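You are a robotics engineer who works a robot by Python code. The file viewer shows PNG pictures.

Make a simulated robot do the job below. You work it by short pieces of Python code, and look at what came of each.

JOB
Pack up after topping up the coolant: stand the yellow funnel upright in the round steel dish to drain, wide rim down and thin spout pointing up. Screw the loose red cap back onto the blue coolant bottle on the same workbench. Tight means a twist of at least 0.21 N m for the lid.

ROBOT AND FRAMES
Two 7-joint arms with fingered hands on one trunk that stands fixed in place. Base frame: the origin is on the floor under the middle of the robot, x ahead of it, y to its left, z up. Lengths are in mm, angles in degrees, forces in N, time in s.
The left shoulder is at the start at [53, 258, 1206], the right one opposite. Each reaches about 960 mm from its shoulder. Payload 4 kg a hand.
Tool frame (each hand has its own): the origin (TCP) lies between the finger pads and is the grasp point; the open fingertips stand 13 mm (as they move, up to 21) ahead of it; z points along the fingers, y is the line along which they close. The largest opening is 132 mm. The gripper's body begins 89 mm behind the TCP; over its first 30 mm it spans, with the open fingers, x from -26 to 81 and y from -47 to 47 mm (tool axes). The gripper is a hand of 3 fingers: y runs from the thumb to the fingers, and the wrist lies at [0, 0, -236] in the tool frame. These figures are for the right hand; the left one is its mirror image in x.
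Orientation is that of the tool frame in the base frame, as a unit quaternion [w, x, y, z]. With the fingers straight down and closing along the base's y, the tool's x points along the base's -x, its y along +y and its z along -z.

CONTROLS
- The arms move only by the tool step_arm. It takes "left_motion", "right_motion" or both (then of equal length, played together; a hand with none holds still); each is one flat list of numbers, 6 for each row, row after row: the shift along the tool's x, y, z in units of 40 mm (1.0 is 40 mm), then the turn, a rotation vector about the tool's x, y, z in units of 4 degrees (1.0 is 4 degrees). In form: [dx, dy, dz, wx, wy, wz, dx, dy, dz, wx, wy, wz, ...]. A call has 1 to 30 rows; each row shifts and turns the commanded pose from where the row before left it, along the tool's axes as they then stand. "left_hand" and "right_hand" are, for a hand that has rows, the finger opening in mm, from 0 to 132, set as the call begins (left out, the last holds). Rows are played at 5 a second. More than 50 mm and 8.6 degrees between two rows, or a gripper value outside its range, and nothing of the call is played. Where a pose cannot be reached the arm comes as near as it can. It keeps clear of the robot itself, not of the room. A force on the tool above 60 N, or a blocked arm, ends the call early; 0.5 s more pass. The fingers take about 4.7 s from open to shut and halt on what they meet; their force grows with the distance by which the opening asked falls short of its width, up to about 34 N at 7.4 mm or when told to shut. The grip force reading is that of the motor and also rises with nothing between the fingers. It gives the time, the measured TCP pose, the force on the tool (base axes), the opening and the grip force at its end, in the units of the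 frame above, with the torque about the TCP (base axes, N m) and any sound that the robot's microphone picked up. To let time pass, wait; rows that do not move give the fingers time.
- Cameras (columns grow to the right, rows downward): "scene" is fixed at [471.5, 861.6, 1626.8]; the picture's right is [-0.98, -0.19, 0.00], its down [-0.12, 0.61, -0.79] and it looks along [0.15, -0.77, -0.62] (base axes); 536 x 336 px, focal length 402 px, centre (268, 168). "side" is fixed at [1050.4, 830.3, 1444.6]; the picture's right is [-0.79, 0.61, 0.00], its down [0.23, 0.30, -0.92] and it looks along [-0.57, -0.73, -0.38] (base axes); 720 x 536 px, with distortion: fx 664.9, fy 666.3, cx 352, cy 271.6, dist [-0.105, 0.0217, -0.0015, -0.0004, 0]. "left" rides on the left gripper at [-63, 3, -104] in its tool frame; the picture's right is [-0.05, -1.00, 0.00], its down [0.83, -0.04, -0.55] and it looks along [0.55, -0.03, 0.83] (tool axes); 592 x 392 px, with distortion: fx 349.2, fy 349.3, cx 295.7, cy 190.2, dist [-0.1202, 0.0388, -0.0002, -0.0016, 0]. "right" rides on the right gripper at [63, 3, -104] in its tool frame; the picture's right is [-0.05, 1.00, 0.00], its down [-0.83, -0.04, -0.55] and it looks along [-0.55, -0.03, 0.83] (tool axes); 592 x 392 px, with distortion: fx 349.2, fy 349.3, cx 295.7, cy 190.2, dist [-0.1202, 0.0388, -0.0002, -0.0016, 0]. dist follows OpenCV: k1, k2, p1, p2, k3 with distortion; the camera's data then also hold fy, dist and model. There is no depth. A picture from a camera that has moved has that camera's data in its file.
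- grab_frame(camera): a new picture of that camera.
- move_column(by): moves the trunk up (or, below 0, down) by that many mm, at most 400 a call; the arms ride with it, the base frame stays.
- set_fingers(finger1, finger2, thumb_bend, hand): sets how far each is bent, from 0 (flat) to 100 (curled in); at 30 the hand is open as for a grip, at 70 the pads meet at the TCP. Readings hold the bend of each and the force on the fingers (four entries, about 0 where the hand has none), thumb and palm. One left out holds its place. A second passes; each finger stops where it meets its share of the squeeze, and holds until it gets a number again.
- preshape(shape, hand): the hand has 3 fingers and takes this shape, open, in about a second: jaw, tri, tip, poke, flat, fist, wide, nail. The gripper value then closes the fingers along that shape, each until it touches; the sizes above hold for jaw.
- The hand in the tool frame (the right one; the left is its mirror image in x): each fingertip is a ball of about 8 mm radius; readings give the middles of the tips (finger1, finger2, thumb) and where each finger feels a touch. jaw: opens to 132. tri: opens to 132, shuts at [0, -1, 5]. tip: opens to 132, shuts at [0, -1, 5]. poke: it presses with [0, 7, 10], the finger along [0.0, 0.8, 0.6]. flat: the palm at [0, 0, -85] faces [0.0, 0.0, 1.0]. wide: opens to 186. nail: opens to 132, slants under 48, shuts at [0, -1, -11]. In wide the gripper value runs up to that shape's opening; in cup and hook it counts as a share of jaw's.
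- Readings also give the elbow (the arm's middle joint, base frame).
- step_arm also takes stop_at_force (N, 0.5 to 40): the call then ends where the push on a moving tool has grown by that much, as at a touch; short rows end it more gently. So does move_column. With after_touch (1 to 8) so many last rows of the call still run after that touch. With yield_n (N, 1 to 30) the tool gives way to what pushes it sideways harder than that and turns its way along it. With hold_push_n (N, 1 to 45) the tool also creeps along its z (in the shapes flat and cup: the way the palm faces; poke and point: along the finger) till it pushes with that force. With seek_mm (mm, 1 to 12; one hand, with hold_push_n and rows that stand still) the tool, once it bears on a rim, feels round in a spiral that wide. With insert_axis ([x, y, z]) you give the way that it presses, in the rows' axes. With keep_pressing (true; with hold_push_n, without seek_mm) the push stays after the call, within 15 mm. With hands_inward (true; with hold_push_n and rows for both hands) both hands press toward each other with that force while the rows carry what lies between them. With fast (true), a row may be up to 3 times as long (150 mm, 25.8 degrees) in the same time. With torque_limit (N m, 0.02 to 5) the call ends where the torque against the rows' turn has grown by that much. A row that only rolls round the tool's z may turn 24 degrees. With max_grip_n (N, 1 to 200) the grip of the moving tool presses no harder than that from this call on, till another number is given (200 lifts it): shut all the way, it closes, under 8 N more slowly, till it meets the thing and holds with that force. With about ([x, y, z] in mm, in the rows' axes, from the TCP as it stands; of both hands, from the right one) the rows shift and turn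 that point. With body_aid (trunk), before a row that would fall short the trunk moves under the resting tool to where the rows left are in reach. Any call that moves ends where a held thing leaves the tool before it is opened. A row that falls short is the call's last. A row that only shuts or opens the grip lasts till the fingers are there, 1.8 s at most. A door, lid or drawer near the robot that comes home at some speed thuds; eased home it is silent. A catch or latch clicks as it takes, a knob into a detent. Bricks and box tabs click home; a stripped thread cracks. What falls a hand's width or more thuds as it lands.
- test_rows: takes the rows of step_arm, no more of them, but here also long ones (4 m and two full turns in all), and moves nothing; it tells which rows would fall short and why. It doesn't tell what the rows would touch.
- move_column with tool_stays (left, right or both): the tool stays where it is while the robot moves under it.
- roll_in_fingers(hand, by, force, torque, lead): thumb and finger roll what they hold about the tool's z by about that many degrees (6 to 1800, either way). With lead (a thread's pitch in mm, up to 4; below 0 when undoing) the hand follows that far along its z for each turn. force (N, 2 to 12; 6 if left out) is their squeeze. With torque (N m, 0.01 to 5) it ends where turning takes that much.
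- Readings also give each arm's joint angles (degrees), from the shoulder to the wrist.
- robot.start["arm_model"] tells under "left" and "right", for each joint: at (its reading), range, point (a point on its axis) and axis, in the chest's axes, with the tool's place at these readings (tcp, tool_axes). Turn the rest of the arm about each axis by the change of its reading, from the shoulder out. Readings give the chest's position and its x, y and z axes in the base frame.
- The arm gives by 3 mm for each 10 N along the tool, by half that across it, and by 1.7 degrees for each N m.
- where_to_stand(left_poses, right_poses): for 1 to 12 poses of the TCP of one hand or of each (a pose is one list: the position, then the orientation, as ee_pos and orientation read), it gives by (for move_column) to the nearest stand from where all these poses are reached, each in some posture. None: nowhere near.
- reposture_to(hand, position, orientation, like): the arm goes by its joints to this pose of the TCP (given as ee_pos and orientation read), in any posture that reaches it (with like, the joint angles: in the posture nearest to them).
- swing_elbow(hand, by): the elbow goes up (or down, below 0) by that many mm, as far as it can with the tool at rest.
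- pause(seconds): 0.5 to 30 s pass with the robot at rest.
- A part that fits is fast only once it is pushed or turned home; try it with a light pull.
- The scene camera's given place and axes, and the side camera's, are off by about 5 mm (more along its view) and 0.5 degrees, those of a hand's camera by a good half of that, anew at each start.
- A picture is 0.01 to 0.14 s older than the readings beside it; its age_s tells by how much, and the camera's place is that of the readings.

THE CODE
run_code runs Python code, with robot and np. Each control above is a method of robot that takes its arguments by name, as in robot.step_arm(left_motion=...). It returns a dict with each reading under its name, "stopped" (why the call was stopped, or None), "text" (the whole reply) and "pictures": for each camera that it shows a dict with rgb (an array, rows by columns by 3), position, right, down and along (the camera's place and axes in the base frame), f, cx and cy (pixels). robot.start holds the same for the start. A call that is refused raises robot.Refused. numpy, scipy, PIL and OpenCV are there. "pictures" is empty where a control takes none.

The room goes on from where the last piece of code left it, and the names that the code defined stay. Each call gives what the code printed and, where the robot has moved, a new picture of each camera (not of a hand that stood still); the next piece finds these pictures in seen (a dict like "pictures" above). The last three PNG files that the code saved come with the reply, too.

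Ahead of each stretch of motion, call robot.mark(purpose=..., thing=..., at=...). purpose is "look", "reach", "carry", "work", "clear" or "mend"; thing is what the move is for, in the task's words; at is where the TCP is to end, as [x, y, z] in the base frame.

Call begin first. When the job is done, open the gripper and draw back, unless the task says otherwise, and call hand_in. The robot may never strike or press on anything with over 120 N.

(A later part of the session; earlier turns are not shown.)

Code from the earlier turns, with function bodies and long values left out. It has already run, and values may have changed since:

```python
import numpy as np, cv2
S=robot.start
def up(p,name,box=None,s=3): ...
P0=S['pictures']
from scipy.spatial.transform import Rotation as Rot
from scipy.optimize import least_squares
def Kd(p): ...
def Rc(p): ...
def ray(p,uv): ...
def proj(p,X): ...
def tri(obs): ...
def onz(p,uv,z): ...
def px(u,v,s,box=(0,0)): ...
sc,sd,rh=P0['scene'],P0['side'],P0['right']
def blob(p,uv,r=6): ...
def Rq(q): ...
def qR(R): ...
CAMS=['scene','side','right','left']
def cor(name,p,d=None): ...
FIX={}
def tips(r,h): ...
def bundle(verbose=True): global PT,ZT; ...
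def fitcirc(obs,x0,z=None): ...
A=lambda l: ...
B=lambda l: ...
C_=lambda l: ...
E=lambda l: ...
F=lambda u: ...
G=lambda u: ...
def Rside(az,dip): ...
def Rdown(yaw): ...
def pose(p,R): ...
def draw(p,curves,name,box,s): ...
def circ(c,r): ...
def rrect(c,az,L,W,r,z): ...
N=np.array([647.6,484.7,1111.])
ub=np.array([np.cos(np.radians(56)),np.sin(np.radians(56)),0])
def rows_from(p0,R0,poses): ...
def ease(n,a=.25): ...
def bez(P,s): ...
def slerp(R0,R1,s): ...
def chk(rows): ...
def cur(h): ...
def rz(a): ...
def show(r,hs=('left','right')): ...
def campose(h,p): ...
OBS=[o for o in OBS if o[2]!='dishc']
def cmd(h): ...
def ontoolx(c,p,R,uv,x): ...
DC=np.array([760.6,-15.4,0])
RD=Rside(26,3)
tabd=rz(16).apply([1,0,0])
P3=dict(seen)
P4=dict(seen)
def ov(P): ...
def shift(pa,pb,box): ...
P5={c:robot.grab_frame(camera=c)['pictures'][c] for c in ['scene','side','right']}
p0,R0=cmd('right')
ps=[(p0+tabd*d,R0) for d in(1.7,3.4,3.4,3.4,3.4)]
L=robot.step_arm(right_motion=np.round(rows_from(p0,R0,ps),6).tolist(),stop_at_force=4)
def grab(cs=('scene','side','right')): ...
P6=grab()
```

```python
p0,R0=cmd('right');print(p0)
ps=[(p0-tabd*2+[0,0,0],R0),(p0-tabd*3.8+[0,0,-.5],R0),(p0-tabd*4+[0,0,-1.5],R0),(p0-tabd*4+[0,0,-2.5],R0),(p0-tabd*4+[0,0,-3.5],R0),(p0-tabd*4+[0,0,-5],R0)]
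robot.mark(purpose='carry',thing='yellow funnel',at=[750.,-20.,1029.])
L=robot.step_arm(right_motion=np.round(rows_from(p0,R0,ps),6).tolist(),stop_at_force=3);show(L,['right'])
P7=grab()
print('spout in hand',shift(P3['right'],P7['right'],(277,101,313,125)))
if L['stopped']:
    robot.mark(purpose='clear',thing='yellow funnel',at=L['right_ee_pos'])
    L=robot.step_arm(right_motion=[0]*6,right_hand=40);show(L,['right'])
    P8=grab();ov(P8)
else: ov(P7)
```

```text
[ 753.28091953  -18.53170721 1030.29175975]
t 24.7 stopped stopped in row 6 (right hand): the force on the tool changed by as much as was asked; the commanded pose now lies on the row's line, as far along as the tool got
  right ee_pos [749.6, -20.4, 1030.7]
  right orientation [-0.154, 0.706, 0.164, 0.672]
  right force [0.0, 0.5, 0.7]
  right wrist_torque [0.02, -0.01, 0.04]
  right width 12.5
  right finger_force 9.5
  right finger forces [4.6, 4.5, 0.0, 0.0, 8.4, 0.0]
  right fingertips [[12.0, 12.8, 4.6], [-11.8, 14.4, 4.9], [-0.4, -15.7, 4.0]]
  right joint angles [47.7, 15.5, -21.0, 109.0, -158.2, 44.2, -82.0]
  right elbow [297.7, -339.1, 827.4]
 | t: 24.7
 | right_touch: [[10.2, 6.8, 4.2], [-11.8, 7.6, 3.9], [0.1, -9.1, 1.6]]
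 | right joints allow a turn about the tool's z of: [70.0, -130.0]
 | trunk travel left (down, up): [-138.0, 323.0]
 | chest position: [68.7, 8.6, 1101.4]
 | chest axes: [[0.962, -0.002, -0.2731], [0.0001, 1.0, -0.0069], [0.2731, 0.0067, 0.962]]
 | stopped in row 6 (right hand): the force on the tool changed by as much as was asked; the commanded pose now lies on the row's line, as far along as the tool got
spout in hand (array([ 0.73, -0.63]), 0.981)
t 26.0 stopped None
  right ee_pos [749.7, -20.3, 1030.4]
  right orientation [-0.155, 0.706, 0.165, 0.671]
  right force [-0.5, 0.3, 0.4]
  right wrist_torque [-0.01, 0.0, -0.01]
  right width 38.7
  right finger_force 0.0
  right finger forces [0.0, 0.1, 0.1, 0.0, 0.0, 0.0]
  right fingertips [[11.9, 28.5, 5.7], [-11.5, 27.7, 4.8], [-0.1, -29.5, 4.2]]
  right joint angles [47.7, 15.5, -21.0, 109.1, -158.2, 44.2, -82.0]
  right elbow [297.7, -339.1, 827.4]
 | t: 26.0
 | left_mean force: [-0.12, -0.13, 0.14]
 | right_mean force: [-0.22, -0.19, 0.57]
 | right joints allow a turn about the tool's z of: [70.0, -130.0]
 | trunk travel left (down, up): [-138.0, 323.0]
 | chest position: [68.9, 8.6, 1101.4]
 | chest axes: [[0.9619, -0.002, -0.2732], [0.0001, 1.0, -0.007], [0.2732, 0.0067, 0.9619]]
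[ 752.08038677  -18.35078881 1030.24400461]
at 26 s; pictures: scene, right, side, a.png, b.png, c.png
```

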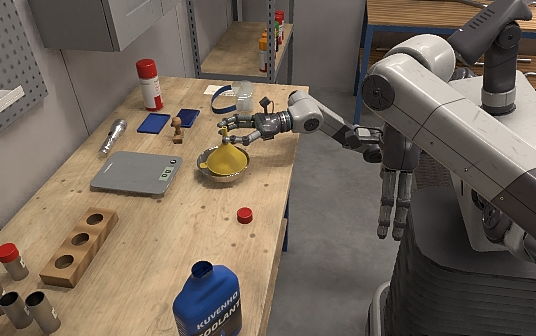

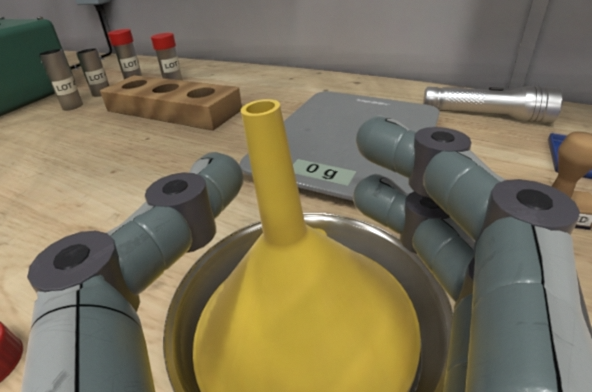

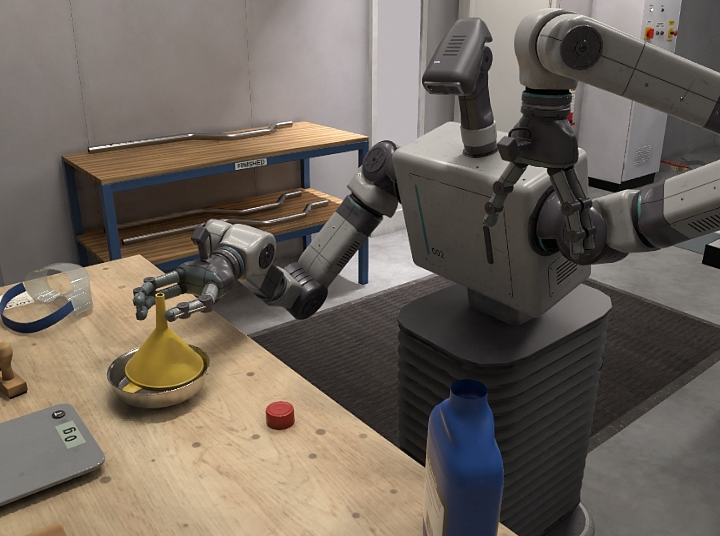

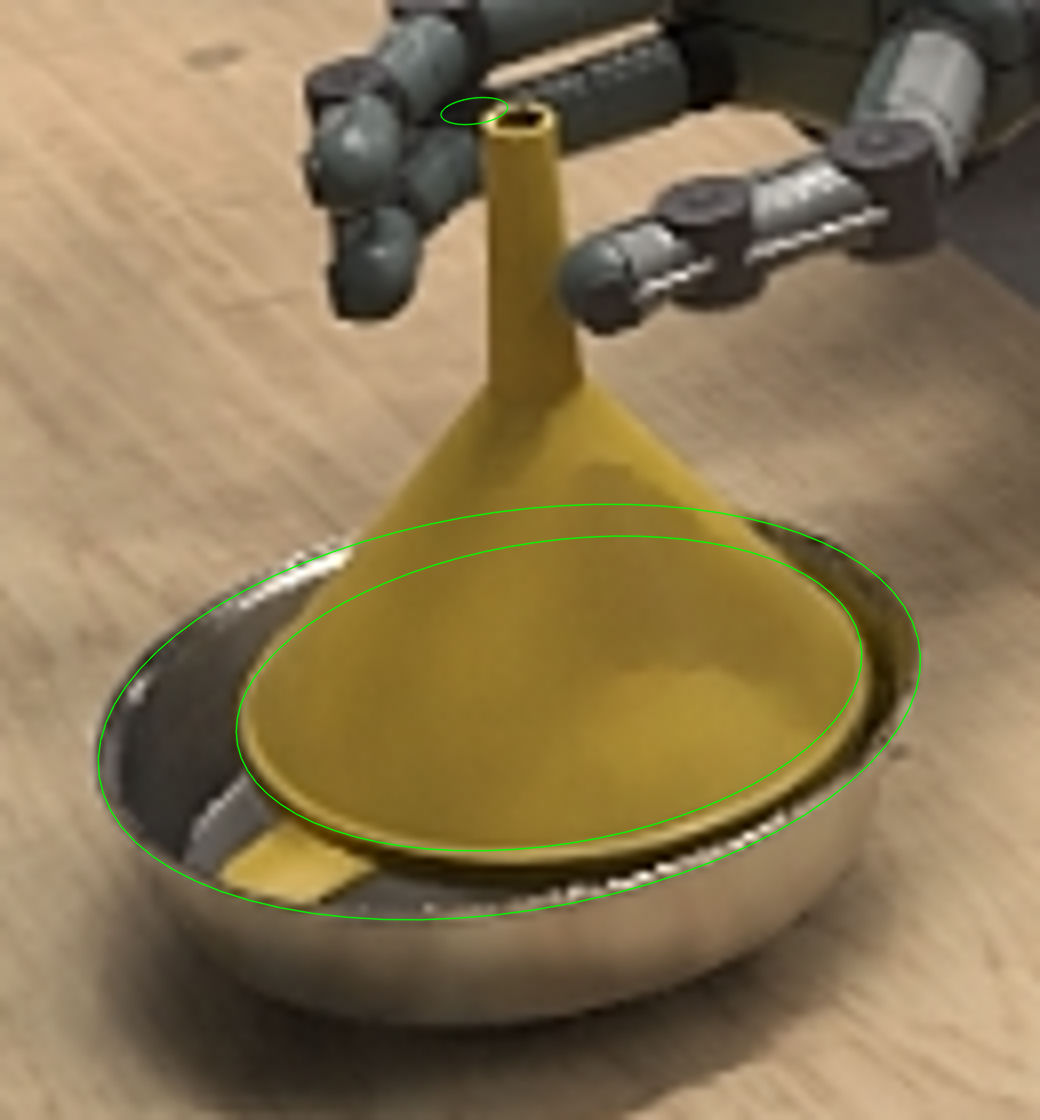

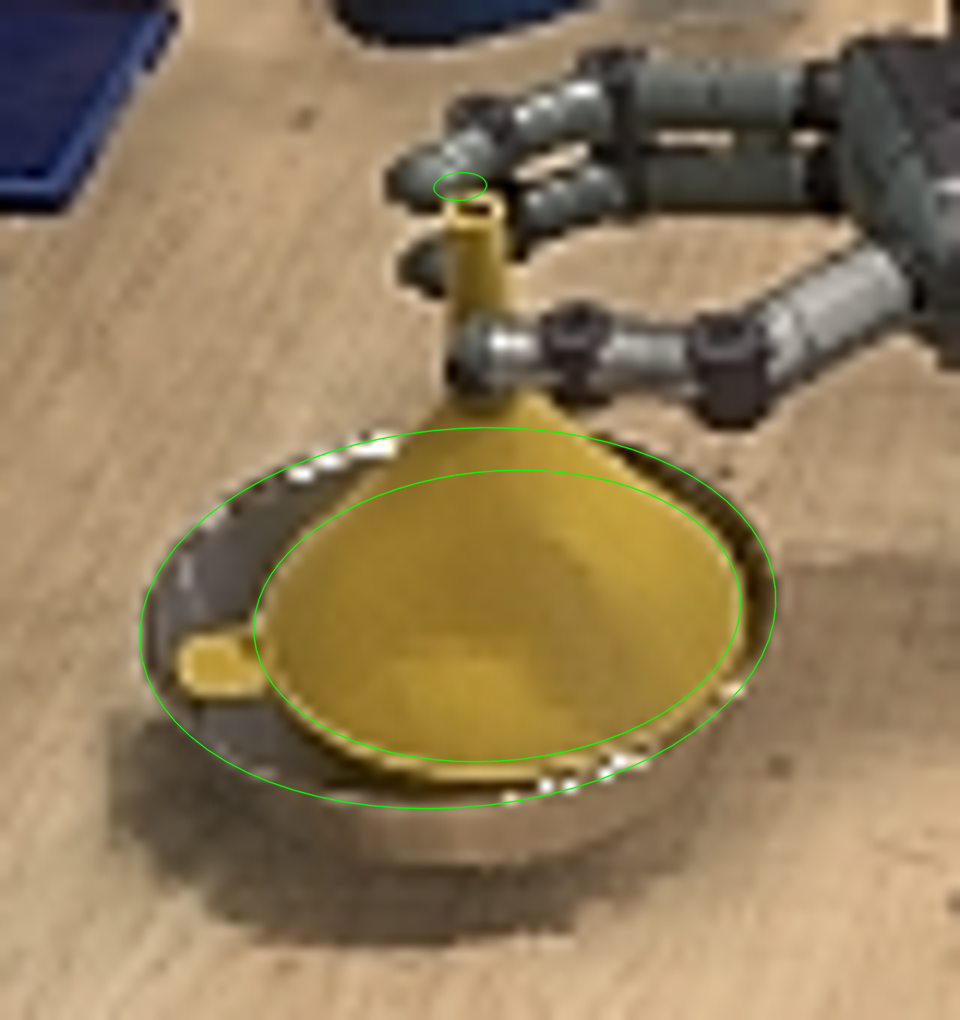

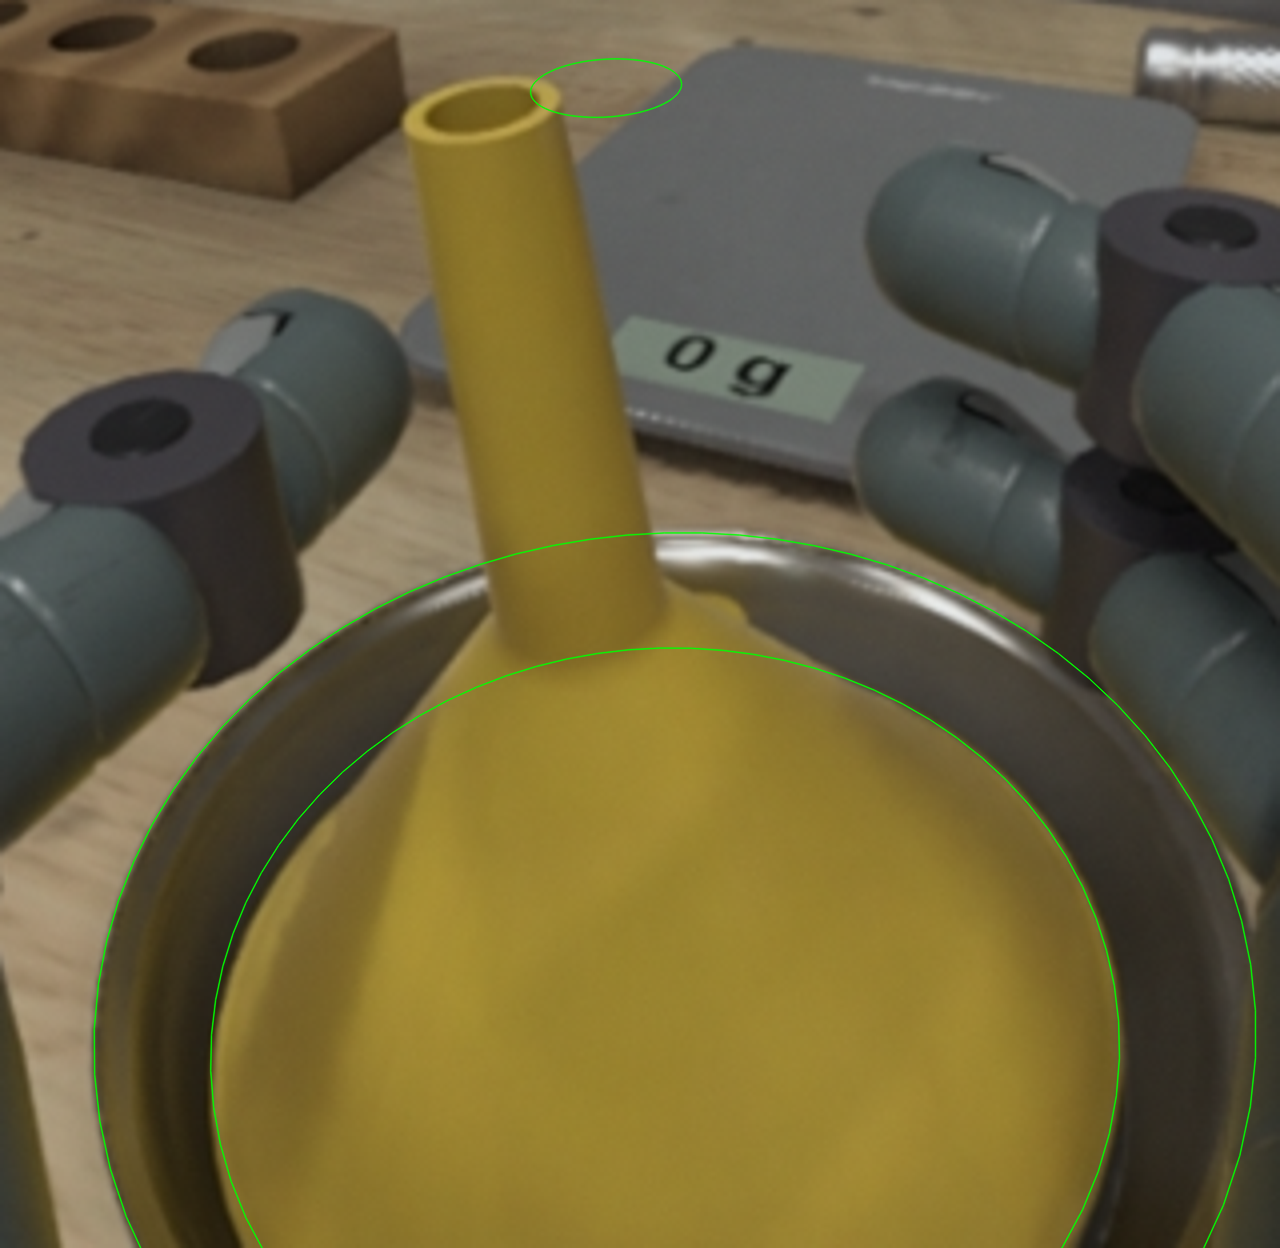

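```python
P9=grab();print('since release',shift(P8['right'],P9['right'],(240,97,284,125)))
def funnel_tip(P,guess):
    pass
p0,R0=cmd('right');g=p0-R0.apply([0,0,95])+[0,0,5]
ps=[(p0+(g-p0)*s,R0) for s in ease(6,.4)]
robot.mark(purpose='clear',thing='yellow funnel',at=g.tolist())
L=robot.step_arm(right_motion=rows_from(p0,R0,ps),right_hand=70);print(L['stopped'],L['right_ee_pos'],L['right_elbow'])
CAP=np.array([659.7,159.7,916.5]);pre=CAP+[0,0,50]
p0,R0=cmd('left')
ps=[(bez([p0,p0+[150,-80,0],pre+[0,0,110],pre],s),rz(190*s)*slerp(R0,Rdown(0),s)) for s in ease(26,.14)]
rows=rows_from(p0,R0,ps);print(chk(rows));t=robot.test_rows(left_motion=rows)['text'];print(t)
assert t.startswith('every')
robot.mark(purpose='reach',thing='red cap',at=CAP.tolist())
L=robot.step_arm(left_motion=rows,left_hand=62);show(L,['left']);print(pre,qR(Rdown(190)))
```

```text
since release (array([-0.01,  0.  ]), 0.999)
None [665.1, -60.9, 1038.1] [246.9, -383.0, 811.5]
(26, np.float64(22.0), np.float64(8.2))
left hand would fall short: row 22 (row 22: joint 2 at its end (1 is at the shoulder); short by 5.0 mm and 2.0 degrees; another posture of the arm reaches the last pose; with body_aid the robot looks for a place from which the rows are in reach)
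left fingertips at the last pose, as now bent (base frame): [[661.0, 85.0, 962.0], [685.0, 89.0, 962.0], [647.0, 234.0, 963.0]]
Traceback (most recent call last):
  File "code22", line 13, in <module>
    assert t.startswith('every')
           ~~~~~~~~~~~~^^^^^^^^^
AssertionError
at 28 s; pictures: scene, right, side
```

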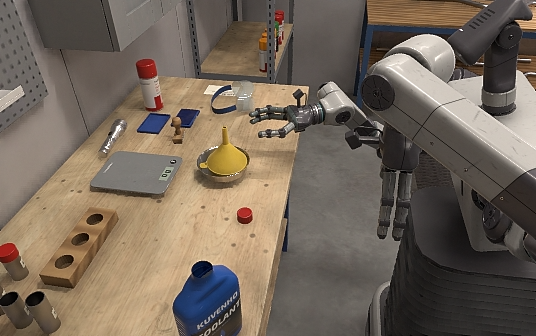

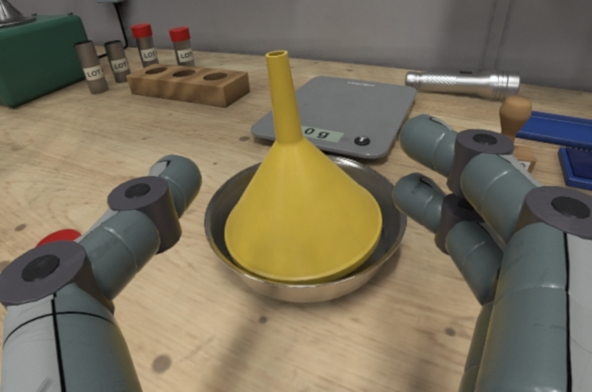

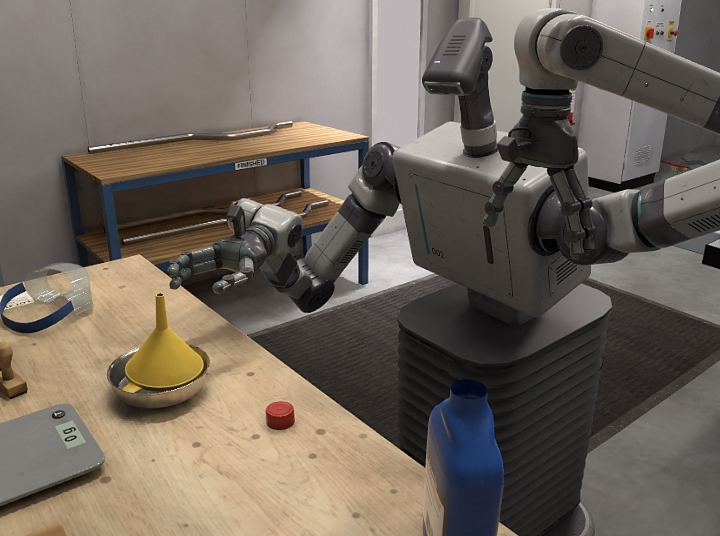

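```python
P10=dict(seen)
AM=S['arm_model']
def fk(h,q,full=False):
    m=AM[h];R=np.eye(3);t=np.zeros(3);Pn=[]
    for i in range(7):
        a=np.array(m['axis'][i]);a=a/np.linalg.norm(a);c=np.array(m['point'][i])
        Pn.append(R@c+t)
        Ri=Rot.from_rotvec(a*np.radians(q[i]-m['at'][i])).as_matrix()
        t=R@(c-Ri@c)+t;R=R@Ri
    C=np.array(L['chest axes']).T;c0=np.array(L['chest position'])
    p=C@(R@np.array(m['tcp'])+t)+c0;Rt=Rot.from_matrix(C@R@np.array(m['tool_axes']).T)
    return (p,Rt,[C@x+c0 for x in Pn]) if full else (p,Rt)
for h in['left','right']:
    p,R,Pn=fk(h,L[h+'_joint angles'],True);print(h,L[h+'_joint angles'],p.round(),L[h+'_ee_pos'],Pn[3].round(),L[h+'_elbow'],Pn[1].round())
def ik(h,p,R,q0,fix=None,w=.02):
    rg=np.array(AM[h]['range']);q0=np.clip(np.array(q0,float),rg[:,0]+.1,rg[:,1]-.1)
    def f(q):
        a,b=fk(h,q);r=np.r_[a-p,np.degrees((R.inv()*b).as_rotvec())*4,(q-q0)*w]
        return r if fix is None else np.r_[r,(q[fix[0]]-fix[1])*2]
    s=least_squares(f,q0,bounds=(rg[:,0],rg[:,1]));return s.x,np.linalg.norm(s.fun[:6])
for name,p,R in[('pre',pre,Rdown(190)),('cap',CAP,Rdown(190)),('over',N+[0,0,45],Rdown(190)),('neck',N,Rdown(190))]:
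    print(name)
    for j2 in(10,30,50,70,90,110,130,145):
        best=min([ik('left',p,R,[a,j2,b,60,-30,90,100],(1,j2),.002) for a,b in[(130,-90),(100,-70),(40,0)]],key=lambda x:x[1])
        print('  ',best[0].round(),round(best[1],1),fk('left',best[0],True)[2][3].round())
```

```text
left [26.7, 117.8, 25.6, 113.9, -48.2, 108.7, -55.2] [ 352.  322. 1168.] [364.6, 330.0, 1161.1] [  91.  552. 1266.] [91.0, 551.7, 1262.5] [  97.  258. 1093.]
right [37.9, 23.2, -15.4, 126.8, -155.6, 50.2, -78.6] [ 654.  -69. 1046.] [665.1, -60.9, 1038.1] [ 245. -385.  813.] [246.9, -383.0, 811.5] [  96. -259. 1092.]
pre
   [ 147.   18. -147.   73.  -38.   73.  126.] 7.4 [ 358.  347. 1293.]
   [ 133.   30. -119.   72.  -63.   85.  135.] 0.0 [ 376.  403. 1223.]
   [117.  36. -91.  75. -82.  95. 140.] 13.5 [ 383.  434. 1149.]
   [117.  40. -91.  80. -82.  92. 140.] 29.1 [ 371.  453. 1147.]
   [117.  44. -91.  84. -82.  89. 141.] 44.6 [ 357.  471. 1144.]
   [-63. 140.  89.  80. -82.  92. 140.] 29.1 [ 371.  453. 1147.]
   [-63. 144.  89.  76. -82.  95. 140.] 13.5 [ 383.  434. 1149.]
   [-63. 147.  89.  72. -83.  97. 139.] 1.6 [ 392.  418. 1150.]
cap
   [ 143.   19. -147.   75.  -41.   69.  127.] 7.8 [ 371.  349. 1274.]
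   [ 131.   30. -122.   74.  -64.   79.  136.] 0.0 [ 382.  404. 1209.]
   [112.  37. -91.  77. -86.  92. 140.] 12.7 [ 385.  438. 1124.]
   [112.  41. -91.  82. -85.  89. 141.] 28.3 [ 372.  457. 1122.]
   [112.  45. -91.  86. -85.  86. 141.] 43.8 [ 359.  474. 1121.]
   [-66. 139.  86.  82. -83.  87. 141.] 28.4 [ 371.  456. 1132.]
   [-66. 143.  85.  77. -83.  90. 140.] 12.8 [ 383.  437. 1134.]
   [-66. 146.  85.  74. -83.  92. 139.] 0.9 [ 392.  422. 1135.]
over
   [ 142.   29. -147.   18.  -48.  115.   79.] 32.6 [ 356.  409. 1255.]
   [ 153.   38. -147.   40.  -51.  106.   88.] 8.8 [ 303.  452. 1282.]
   [ 139.   48. -102.   44.  -84.  115.   95.] 3.0 [ 308.  489. 1228.]
   [136.  53. -93.  52. -89. 115.  99.] 19.7 [ 293.  512. 1207.]
   [-45. 122.  90.  58. -89. 113. 101.] 35.0 [ 277.  528. 1195.]
   [-44. 127.  87.  52. -89. 115.  99.] 19.7 [ 294.  512. 1207.]
   [-41. 132.  78.  44. -84. 115.  95.] 2.9 [ 308.  489. 1228.]
   [-20. 145.  16.  46. -38.  99.  87.] 0.0 [ 284.  445. 1308.]
neck
   [ 147.   35. -147.   35.  -50.  107.   87.] 31.2 [ 329.  440. 1262.]
   [ 153.   41. -147.   47.  -52.  101.   91.] 11.7 [ 297.  467. 1272.]
   [ 144.   50. -119.   51.  -72.  107.   97.] 0.0 [ 292.  500. 1231.]
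   [131.  56. -90.  57. -89. 113. 101.] 15.1 [ 290.  523. 1184.]
   [-49. 119.  90.  63. -88. 110. 103.] 30.9 [ 272.  538. 1176.]
   [-49. 124.  90.  57. -89. 113. 101.] 15.1 [ 291.  523. 1184.]
   [-36. 130.  60.  51. -72. 107.  97.] 0.0 [ 292.  500. 1232.]
   [-17. 145.   9.  55. -34.  91.  87.] 0.0 [ 275.  448. 1312.]
at 28 s; pictures: none, as the robot has not moved
```

```python
_fk=fk
OFF=np.array([12.,8.5,-7])
def fk(h,q,full=False):
    r=_fk(h,q,True);return (r[0]+OFF,r[1],[x+OFF for x in r[2]]) if full else (r[0]+OFF,r[1])
pre=CAP+[0,0,75]
q1,e=ik('left',pre,Rdown(190),[133,30,-115,72,-66,87,135]);print(q1.round(),e)
q0=np.array(L['left_joint angles'])
for s in np.linspace(0,1,11):
    p,R,Pn=fk('left',q0+(q1-q0)*s,True);print(round(s,1),p.round(),R.apply([0,0,1]).round(2),'wrist',Pn[5].round(),'elbow',Pn[3].round())
print('cap still',shift(P0['side'],P10['side'],(260,395,300,436)),shift(P0['scene'],P10['scene'],(232,203,258,228)))
print('funnel',shift(P8['side'],P10['side'],(120,345,210,395)))
```

```text
[ 134.   31. -115.   73.  -64.   89.  137.] 0.00032629718331823534
0.0 [ 364.  330. 1161.] [ 0.01  0.01 -1.  ] wrist [ 363.  327. 1397.] elbow [ 103.  560. 1259.]
0.1 [ 388.  368. 1151.] [ 0.05 -0.19 -0.98] wrist [ 376.  413. 1383.] elbow [  93.  585. 1206.]
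0.2 [ 416.  390. 1129.] [ 0.07 -0.37 -0.93] wrist [ 399.  478. 1348.] elbow [ 103.  601. 1153.]
0.3 [ 451.  391. 1102.] [ 0.07 -0.51 -0.86] wrist [ 435.  512. 1304.] elbow [ 130.  606. 1107.]
0.4 [ 490.  369. 1074.] [ 0.03 -0.6  -0.8 ] wrist [ 484.  512. 1262.] elbow [ 172.  601. 1074.]
0.5 [ 528.  327. 1050.] [-0.04 -0.64 -0.76] wrist [ 536.  479. 1230.] elbow [ 222.  587. 1058.]
0.6 [ 560.  273. 1030.] [-0.1  -0.62 -0.77] wrist [ 585.  421. 1213.] elbow [ 273.  564. 1061.]
0.7 [ 585.  219. 1012.] [-0.15 -0.55 -0.82] wrist [ 621.  348. 1207.] elbow [ 321.  533. 1082.]
0.8 [606. 176. 997.] [-0.16 -0.41 -0.9 ] wrist [ 644.  273. 1209.] elbow [ 357.  497. 1119.]
0.9 [629. 154. 987.] [-0.11 -0.23 -0.97] wrist [ 655.  207. 1215.] elbow [ 379.  457. 1167.]
1.0 [660. 160. 991.] [ 0. -0. -1.] wrist [ 660.  160. 1228.] elbow [ 385.  414. 1221.]
cap still (array([0.05, 0.08]), 0.996) (array([-0.02,  0.02]), 0.998)
funnel (array([-0.01,  0.02]), 0.906)
at 28 s; pictures: none, as the robot has not moved
```

```python
vb=np.array([ub[1],-ub[0],0])
def dbottle(X):
    d=X-N;a=np.array([max(abs(d@ub)-55,0),max(abs(d@vb)-31,0),max(X[2]-1075,0)])
    return min(np.linalg.norm(a),np.hypot(max(np.hypot(d[0],d[1])-25,0),max(d[2],0)))
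def clear(h,q):
    p,R,Pn=fk(h,q,True)
    sp=[(p+R.apply([-70,0,-115]),30),(p+R.apply([0,0,-110]),55),(p+R.apply([0,75,0]),15),(p+R.apply([0,-75,0]),15),(Pn[5],110),((Pn[5]+Pn[3])/2,70)]
    return min(dbottle(x)-r for x,r in sp),min(x[2]-r for x,r in sp)
for tg,yw in[(pre,190),([620,160,1030],190),([600,160,1050],190),([580,160,1060],185),([560,170,1070],180)]:
    q1,e=ik('left',np.array(tg),Rdown(yw),[140,32,-115,80,-64,92,135])
    c=np.array([clear('left',q0+(q1-q0)*s) for s in np.linspace(0,1,31)])
    print(tg,q1.round(),round(e,1),c.min(0).round())
```

```text
[659.7 159.7 991.5] [ 135.   30. -116.   73.  -63.   88.  137.] 0.0 [ 10. 948.]
[620, 160, 1030] [ 140.   34. -115.   80.  -62.   91.  141.] 0.0 [ 51. 988.]
[600, 160, 1050] [ 142.   35. -114.   83.  -61.   93.  142.] 0.0 [  71. 1008.]
[580, 160, 1060] [ 144.   37. -113.   87.  -60.   94.  140.] 0.0 [  88. 1020.]
[560, 170, 1070] [ 145.   40. -112.   90.  -60.   95.  136.] 0.0 [ 104. 1032.]
at 28 s; pictures: none, as the robot has not moved
```

```python
tg=np.array([600,160,1050.]);q1,e=ik('left',tg,Rdown(190),[140,32,-115,80,-64,92,135])
robot.mark(purpose='reach',thing='red cap',at=CAP.tolist())
L=robot.reposture_to(hand='left',position=tg.tolist(),orientation=qR(Rdown(190)),like=q1.round(1).tolist());show(L,['left'])
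P11=grab(CAMS);L11=L
up(P11['left'],'a.png',s=3)
```

```text
t 33.4 stopped None
  left ee_pos [600.5, 160.3, 1050.1]
  left orientation [-0.001, 0.996, 0.086, -0.001]
  left force [0.1, 0.1, 0.0]
  left wrist_torque [-0.03, -0.01, -0.02]
  left width 132.2
  left finger_force 0.1
  left finger forces [0.0, 0.1, 0.0, 0.1, 0.0, 0.0]
  left fingertips [[-12.0, 74.1, 4.8], [11.8, 74.8, 4.7], [0.7, -75.9, 3.9]]
  left joint angles [140.7, 35.6, -111.5, 83.3, -62.8, 94.0, 143.1]
  left elbow [342.3, 431.9, 1252.6]
 | t: 33.4
 | trunk travel left (down, up): [-138.0, 323.0]
 | chest position: [70.5, 7.3, 1101.5]
 | chest axes: [[0.962, -0.0017, -0.2729], [0.0001, 1.0, -0.006], [0.2729, 0.0057, 0.962]]
at 33 s; pictures: scene, left, side, a.png
```

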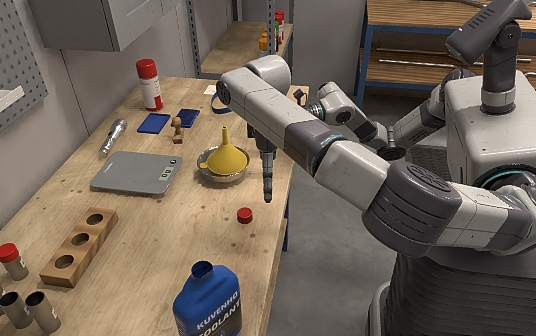

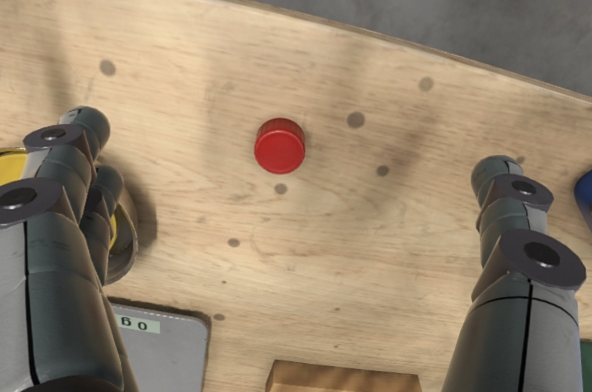

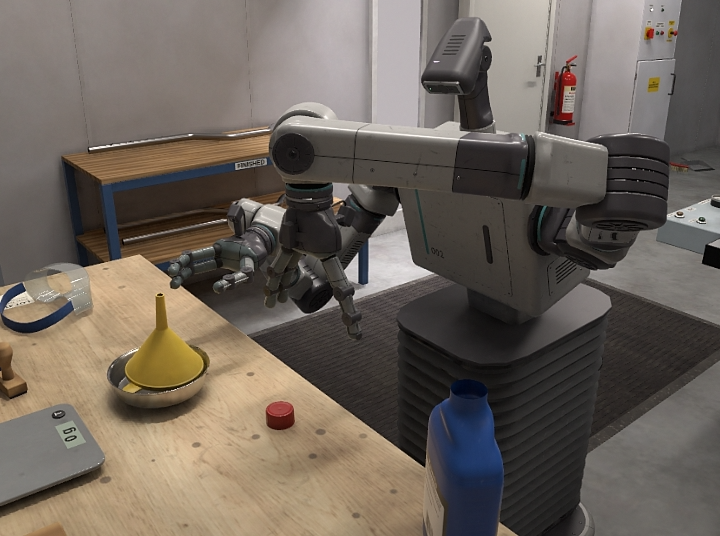

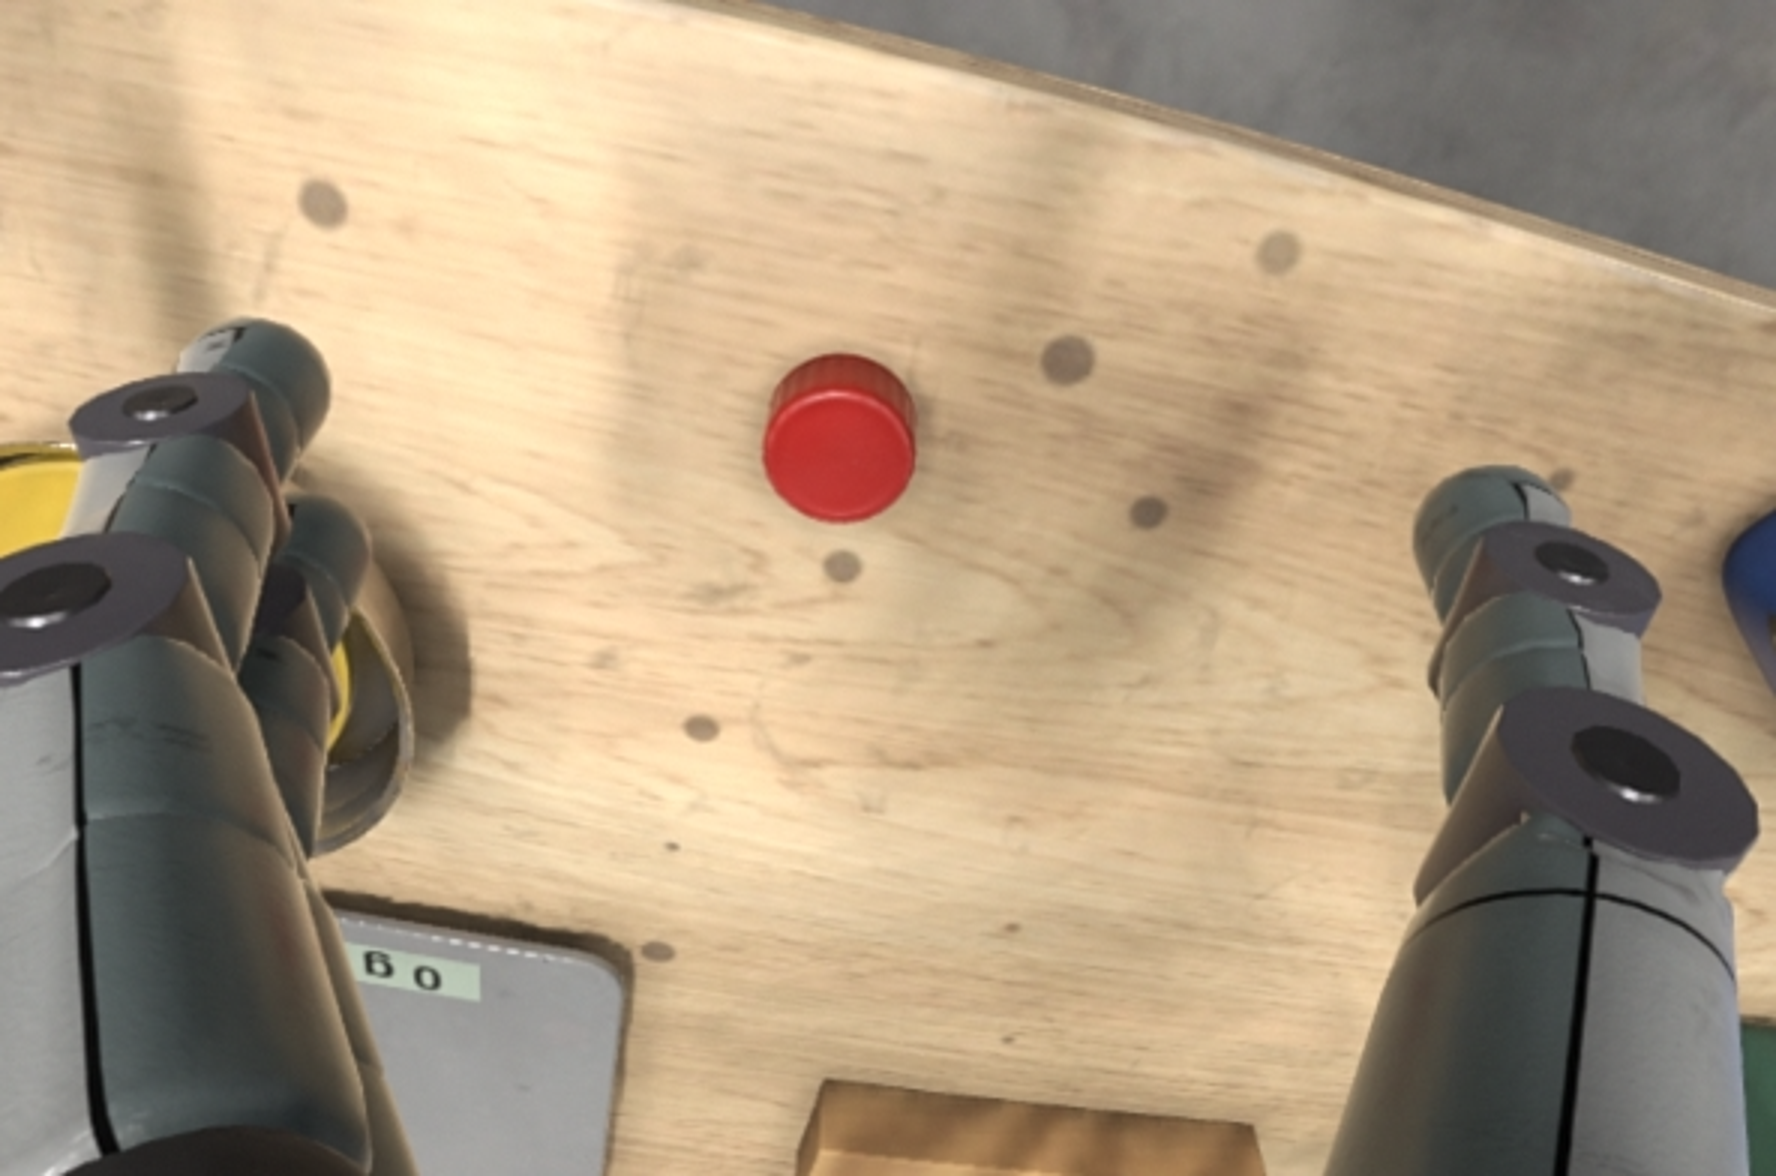

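```python
l1=P11['left']
for k,u in {'knot1':(323,203),'knot2':(1068,360),'knot3':(843,567),'knot4':(702,728),'knot5':(657,951),'knot6':(1148,512),'knot7':(1278,253)}.items(): OBS.append(('left',l1,k,px(*u,3),.8))
for i,(t,u) in enumerate(zip(tips(L,'left'),[(254,392),(308,556),(1492,541)])):
    FIX['lb%d'%i]=t;OBS.append(('left',l1,'lb%d'%i,px(*u,3),3))
bundle()
cl=cor('left',l1);csc,csd,crh=cor('scene',sc),cor('side',sd),cor('right',rh)
ct=fitcirc([(cl,[px(*u,3) for u in[(762,452),(916,455),(840,522),(840,385),(785,500),(895,500)]]),(csd,B([(1056,930),(1224,915),(1145,876),(1135,970)])),(csc,C_([(416,945),(540,940),(478,897),(478,984)]))],[659,160,920,20]);print('top',ct)
cb=fitcirc([(cl,[px(*u,3) for u in[(840,352),(790,372),(893,373)]]),(csd,B([(1058,1005),(1230,995),(1140,1048)])),(csc,C_([(418,990),(542,985),(480,1031)]))],[659,160,900,20]);print('bot',cb)
RC=Rdown(190)
CAP=np.array([ct[0][0],ct[0][1],ZT+16.5])-RC.apply([0,1,0])
p0,R0=cmd('left')
ps=[(bez([p0,p0+[45,0,-30],CAP+[0,0,70],CAP],s),slerp(R0,RC,s)) for s in ease(13,.35)]
rows=rows_from(p0,R0,ps);t=robot.test_rows(left_motion=rows)['text'];print(t)
assert t.startswith('every') and np.hypot(CAP[0]-660,CAP[1]-160)<4
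robot.mark(purpose='reach',thing='red cap',at=CAP.tolist())
L=robot.step_arm(left_motion=rows,left_hand=54);show(L,['left']);print(CAP)
```

```text
cost 20.25690205336003 72 table 899.3477038967691 0.6844352333488486
{'scene': array([-2.01,  1.01,  1.7 , -0.06, -0.49, -0.89]), 'side': array([ 0.52,  1.69, -0.17,  0.15,  0.13, -0.17]), 'right': array([-0.09, -1.55,  1.61, -0.12,  0.16, -0.03]), 'left': array([-0.55, -0.71,  2.31, -0.09,  0.15,  0.03])}
captop [659.5 159.5 919.4] [0.9 0.9 1.1]
dishc2 [761.4 -15.3 910.9] [0.7 0.6 0.8]
knot1 [630.3  23.6 899.3] [0.5 0.5 0.7]
knot10 [ 883.2 -289.8  899.3] [0.9 0.6 0.7]
knot11 [ 940.  -369.4  899.3] [1.3 0.7 0.7]
knot2 [630.2 213.6 899.3] [0.6 0.6 0.7]
knot3 [706.1 169.6 899.4] [0.7 0.6 0.7]
knot4 [777.6 137.4 899.4] [0.8 0.6 0.7]
knot5 [900.5 134.4 899.3] [0.9 0.6 0.7]
knot6 [668.3 250.  899.4] [0.7 0.7 0.7]
knot7 [590.5 256.2 899.4] [0.6 0.6 0.7]
knot8 [ 584.7 -364.3  899.4] [0.8 0.8 0.7]
knot9 [685.1 -18.4 899.3] [0.6 0.5 0.7]
neck [ 648.4  484.8 1110.8] [1.1 1.2 1.1]
spout [ 710.7 -199.  1023.7] [1.  1.1 1.2]
out right r2 [ 0.2 -2.1]
top (array([660. , 160.1, 920.5,  19.1]), 0.15)
bot (array([660.5, 160.3, 900.2,  19.7]), 0.16)
every row is in reach
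left fingertips at the last pose, as now bent (base frame): [[661.0, 86.0, 911.0], [685.0, 90.0, 911.0], [647.0, 235.0, 912.0]]
t 36.2 stopped None
  left ee_pos [659.9, 160.6, 914.5]
  left orientation [-0.001, 0.996, 0.086, -0.001]
  left force [-1.0, -1.1, 0.4]
  left wrist_torque [0.01, -0.01, 0.01]
  left width 53.8
  left finger_force 0.1
  left finger forces [0.0, 0.1, 0.1, 0.0, 0.0, 0.1]
  left fingertips [[-12.3, 34.4, 5.4], [11.7, 35.3, 5.2], [0.7, -35.8, 3.8]]
  left joint angles [128.3, 31.8, -116.3, 76.5, -68.3, 82.0, 138.6]
  left elbow [378.4, 412.9, 1199.8]
 | t: 36.2
 | left joints allow a turn about the tool's z of: [310.0, -40.0]
 | trunk travel left (down, up): [-138.0, 323.0]
 | chest position: [70.6, 7.3, 1102.0]
 | chest axes: [[0.9621, -0.0017, -0.2726], [0.0001, 1.0, -0.006], [0.2726, 0.0058, 0.9621]]
[659.82635182 161.08480775 915.8477039 ]
at 36 s; pictures: scene, left, side
```

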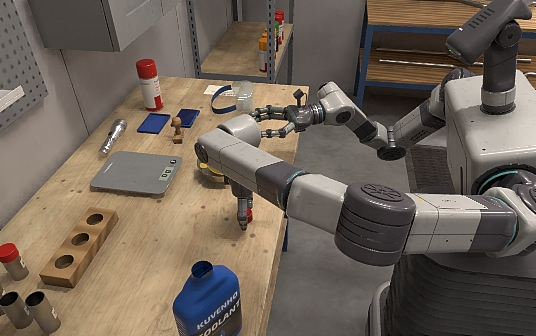

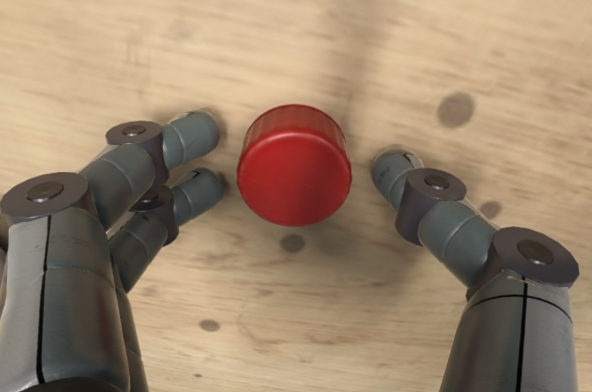

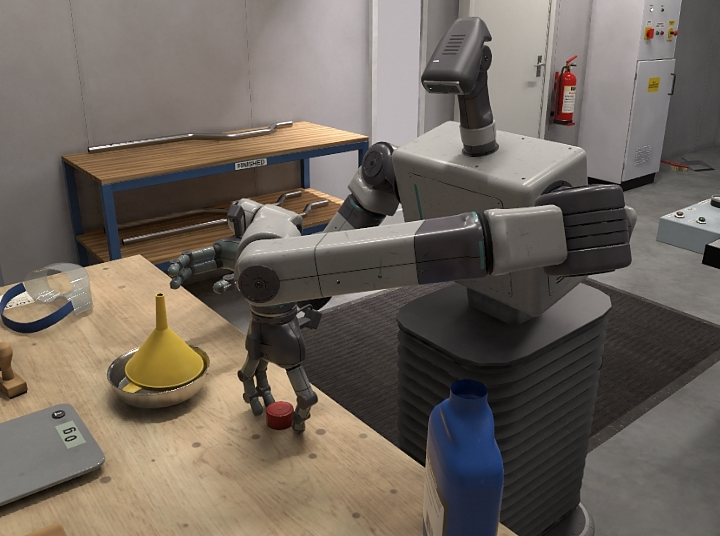

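```python
P12=dict(seen);L12=L
L=robot.step_arm(left_motion=[0,0,-1.2/40,0,0,0]+[0]*30,left_hand=0,max_grip_n=18);show(L,['left'])
P13=grab(CAMS);L13=L
up(P13['left'],'a.png',(186,80,426,250),6);up(P13['side'],'b.png',(240,380,330,445),12)
```

```text
t 37.9 stopped None
  left ee_pos [660.5, 161.4, 915.8]
  left orientation [-0.001, 0.996, 0.086, -0.001]
  left force [0.4, 0.9, 0.6]
  left wrist_torque [-0.02, -0.03, 0.01]
  left width 32.3
  left finger_force 16.7
  left finger forces [7.0, 7.3, 0.0, 0.1, 13.8, 0.1]
  left fingertips [[-11.7, 25.3, 5.5], [12.0, 24.7, 5.1], [0.1, -24.6, 3.9]]
  left joint angles [128.4, 31.7, -116.2, 76.4, -68.2, 82.1, 138.6]
  left elbow [381.8, 417.1, 1202.3]
 | t: 37.9
 | left_mean force: [-0.22, -0.01, 0.14]
 | left_touch: [[-7.6, 20.3, 4.9], [9.0, 19.4, 5.1], [-1.5, -18.3, 4.1]]
 | right_mean force: [-0.1, -0.26, -0.1]
 | left joints allow a turn about the tool's z of: [310.0, -40.0]
 | trunk travel left (down, up): [-138.0, 323.0]
 | chest position: [70.6, 7.2, 1102.0]
 | chest axes: [[0.9622, -0.0017, -0.2725], [0.0001, 1.0, -0.006], [0.2725, 0.0057, 0.9621]]
at 38 s; pictures: scene, left, side, a.png, b.png
```

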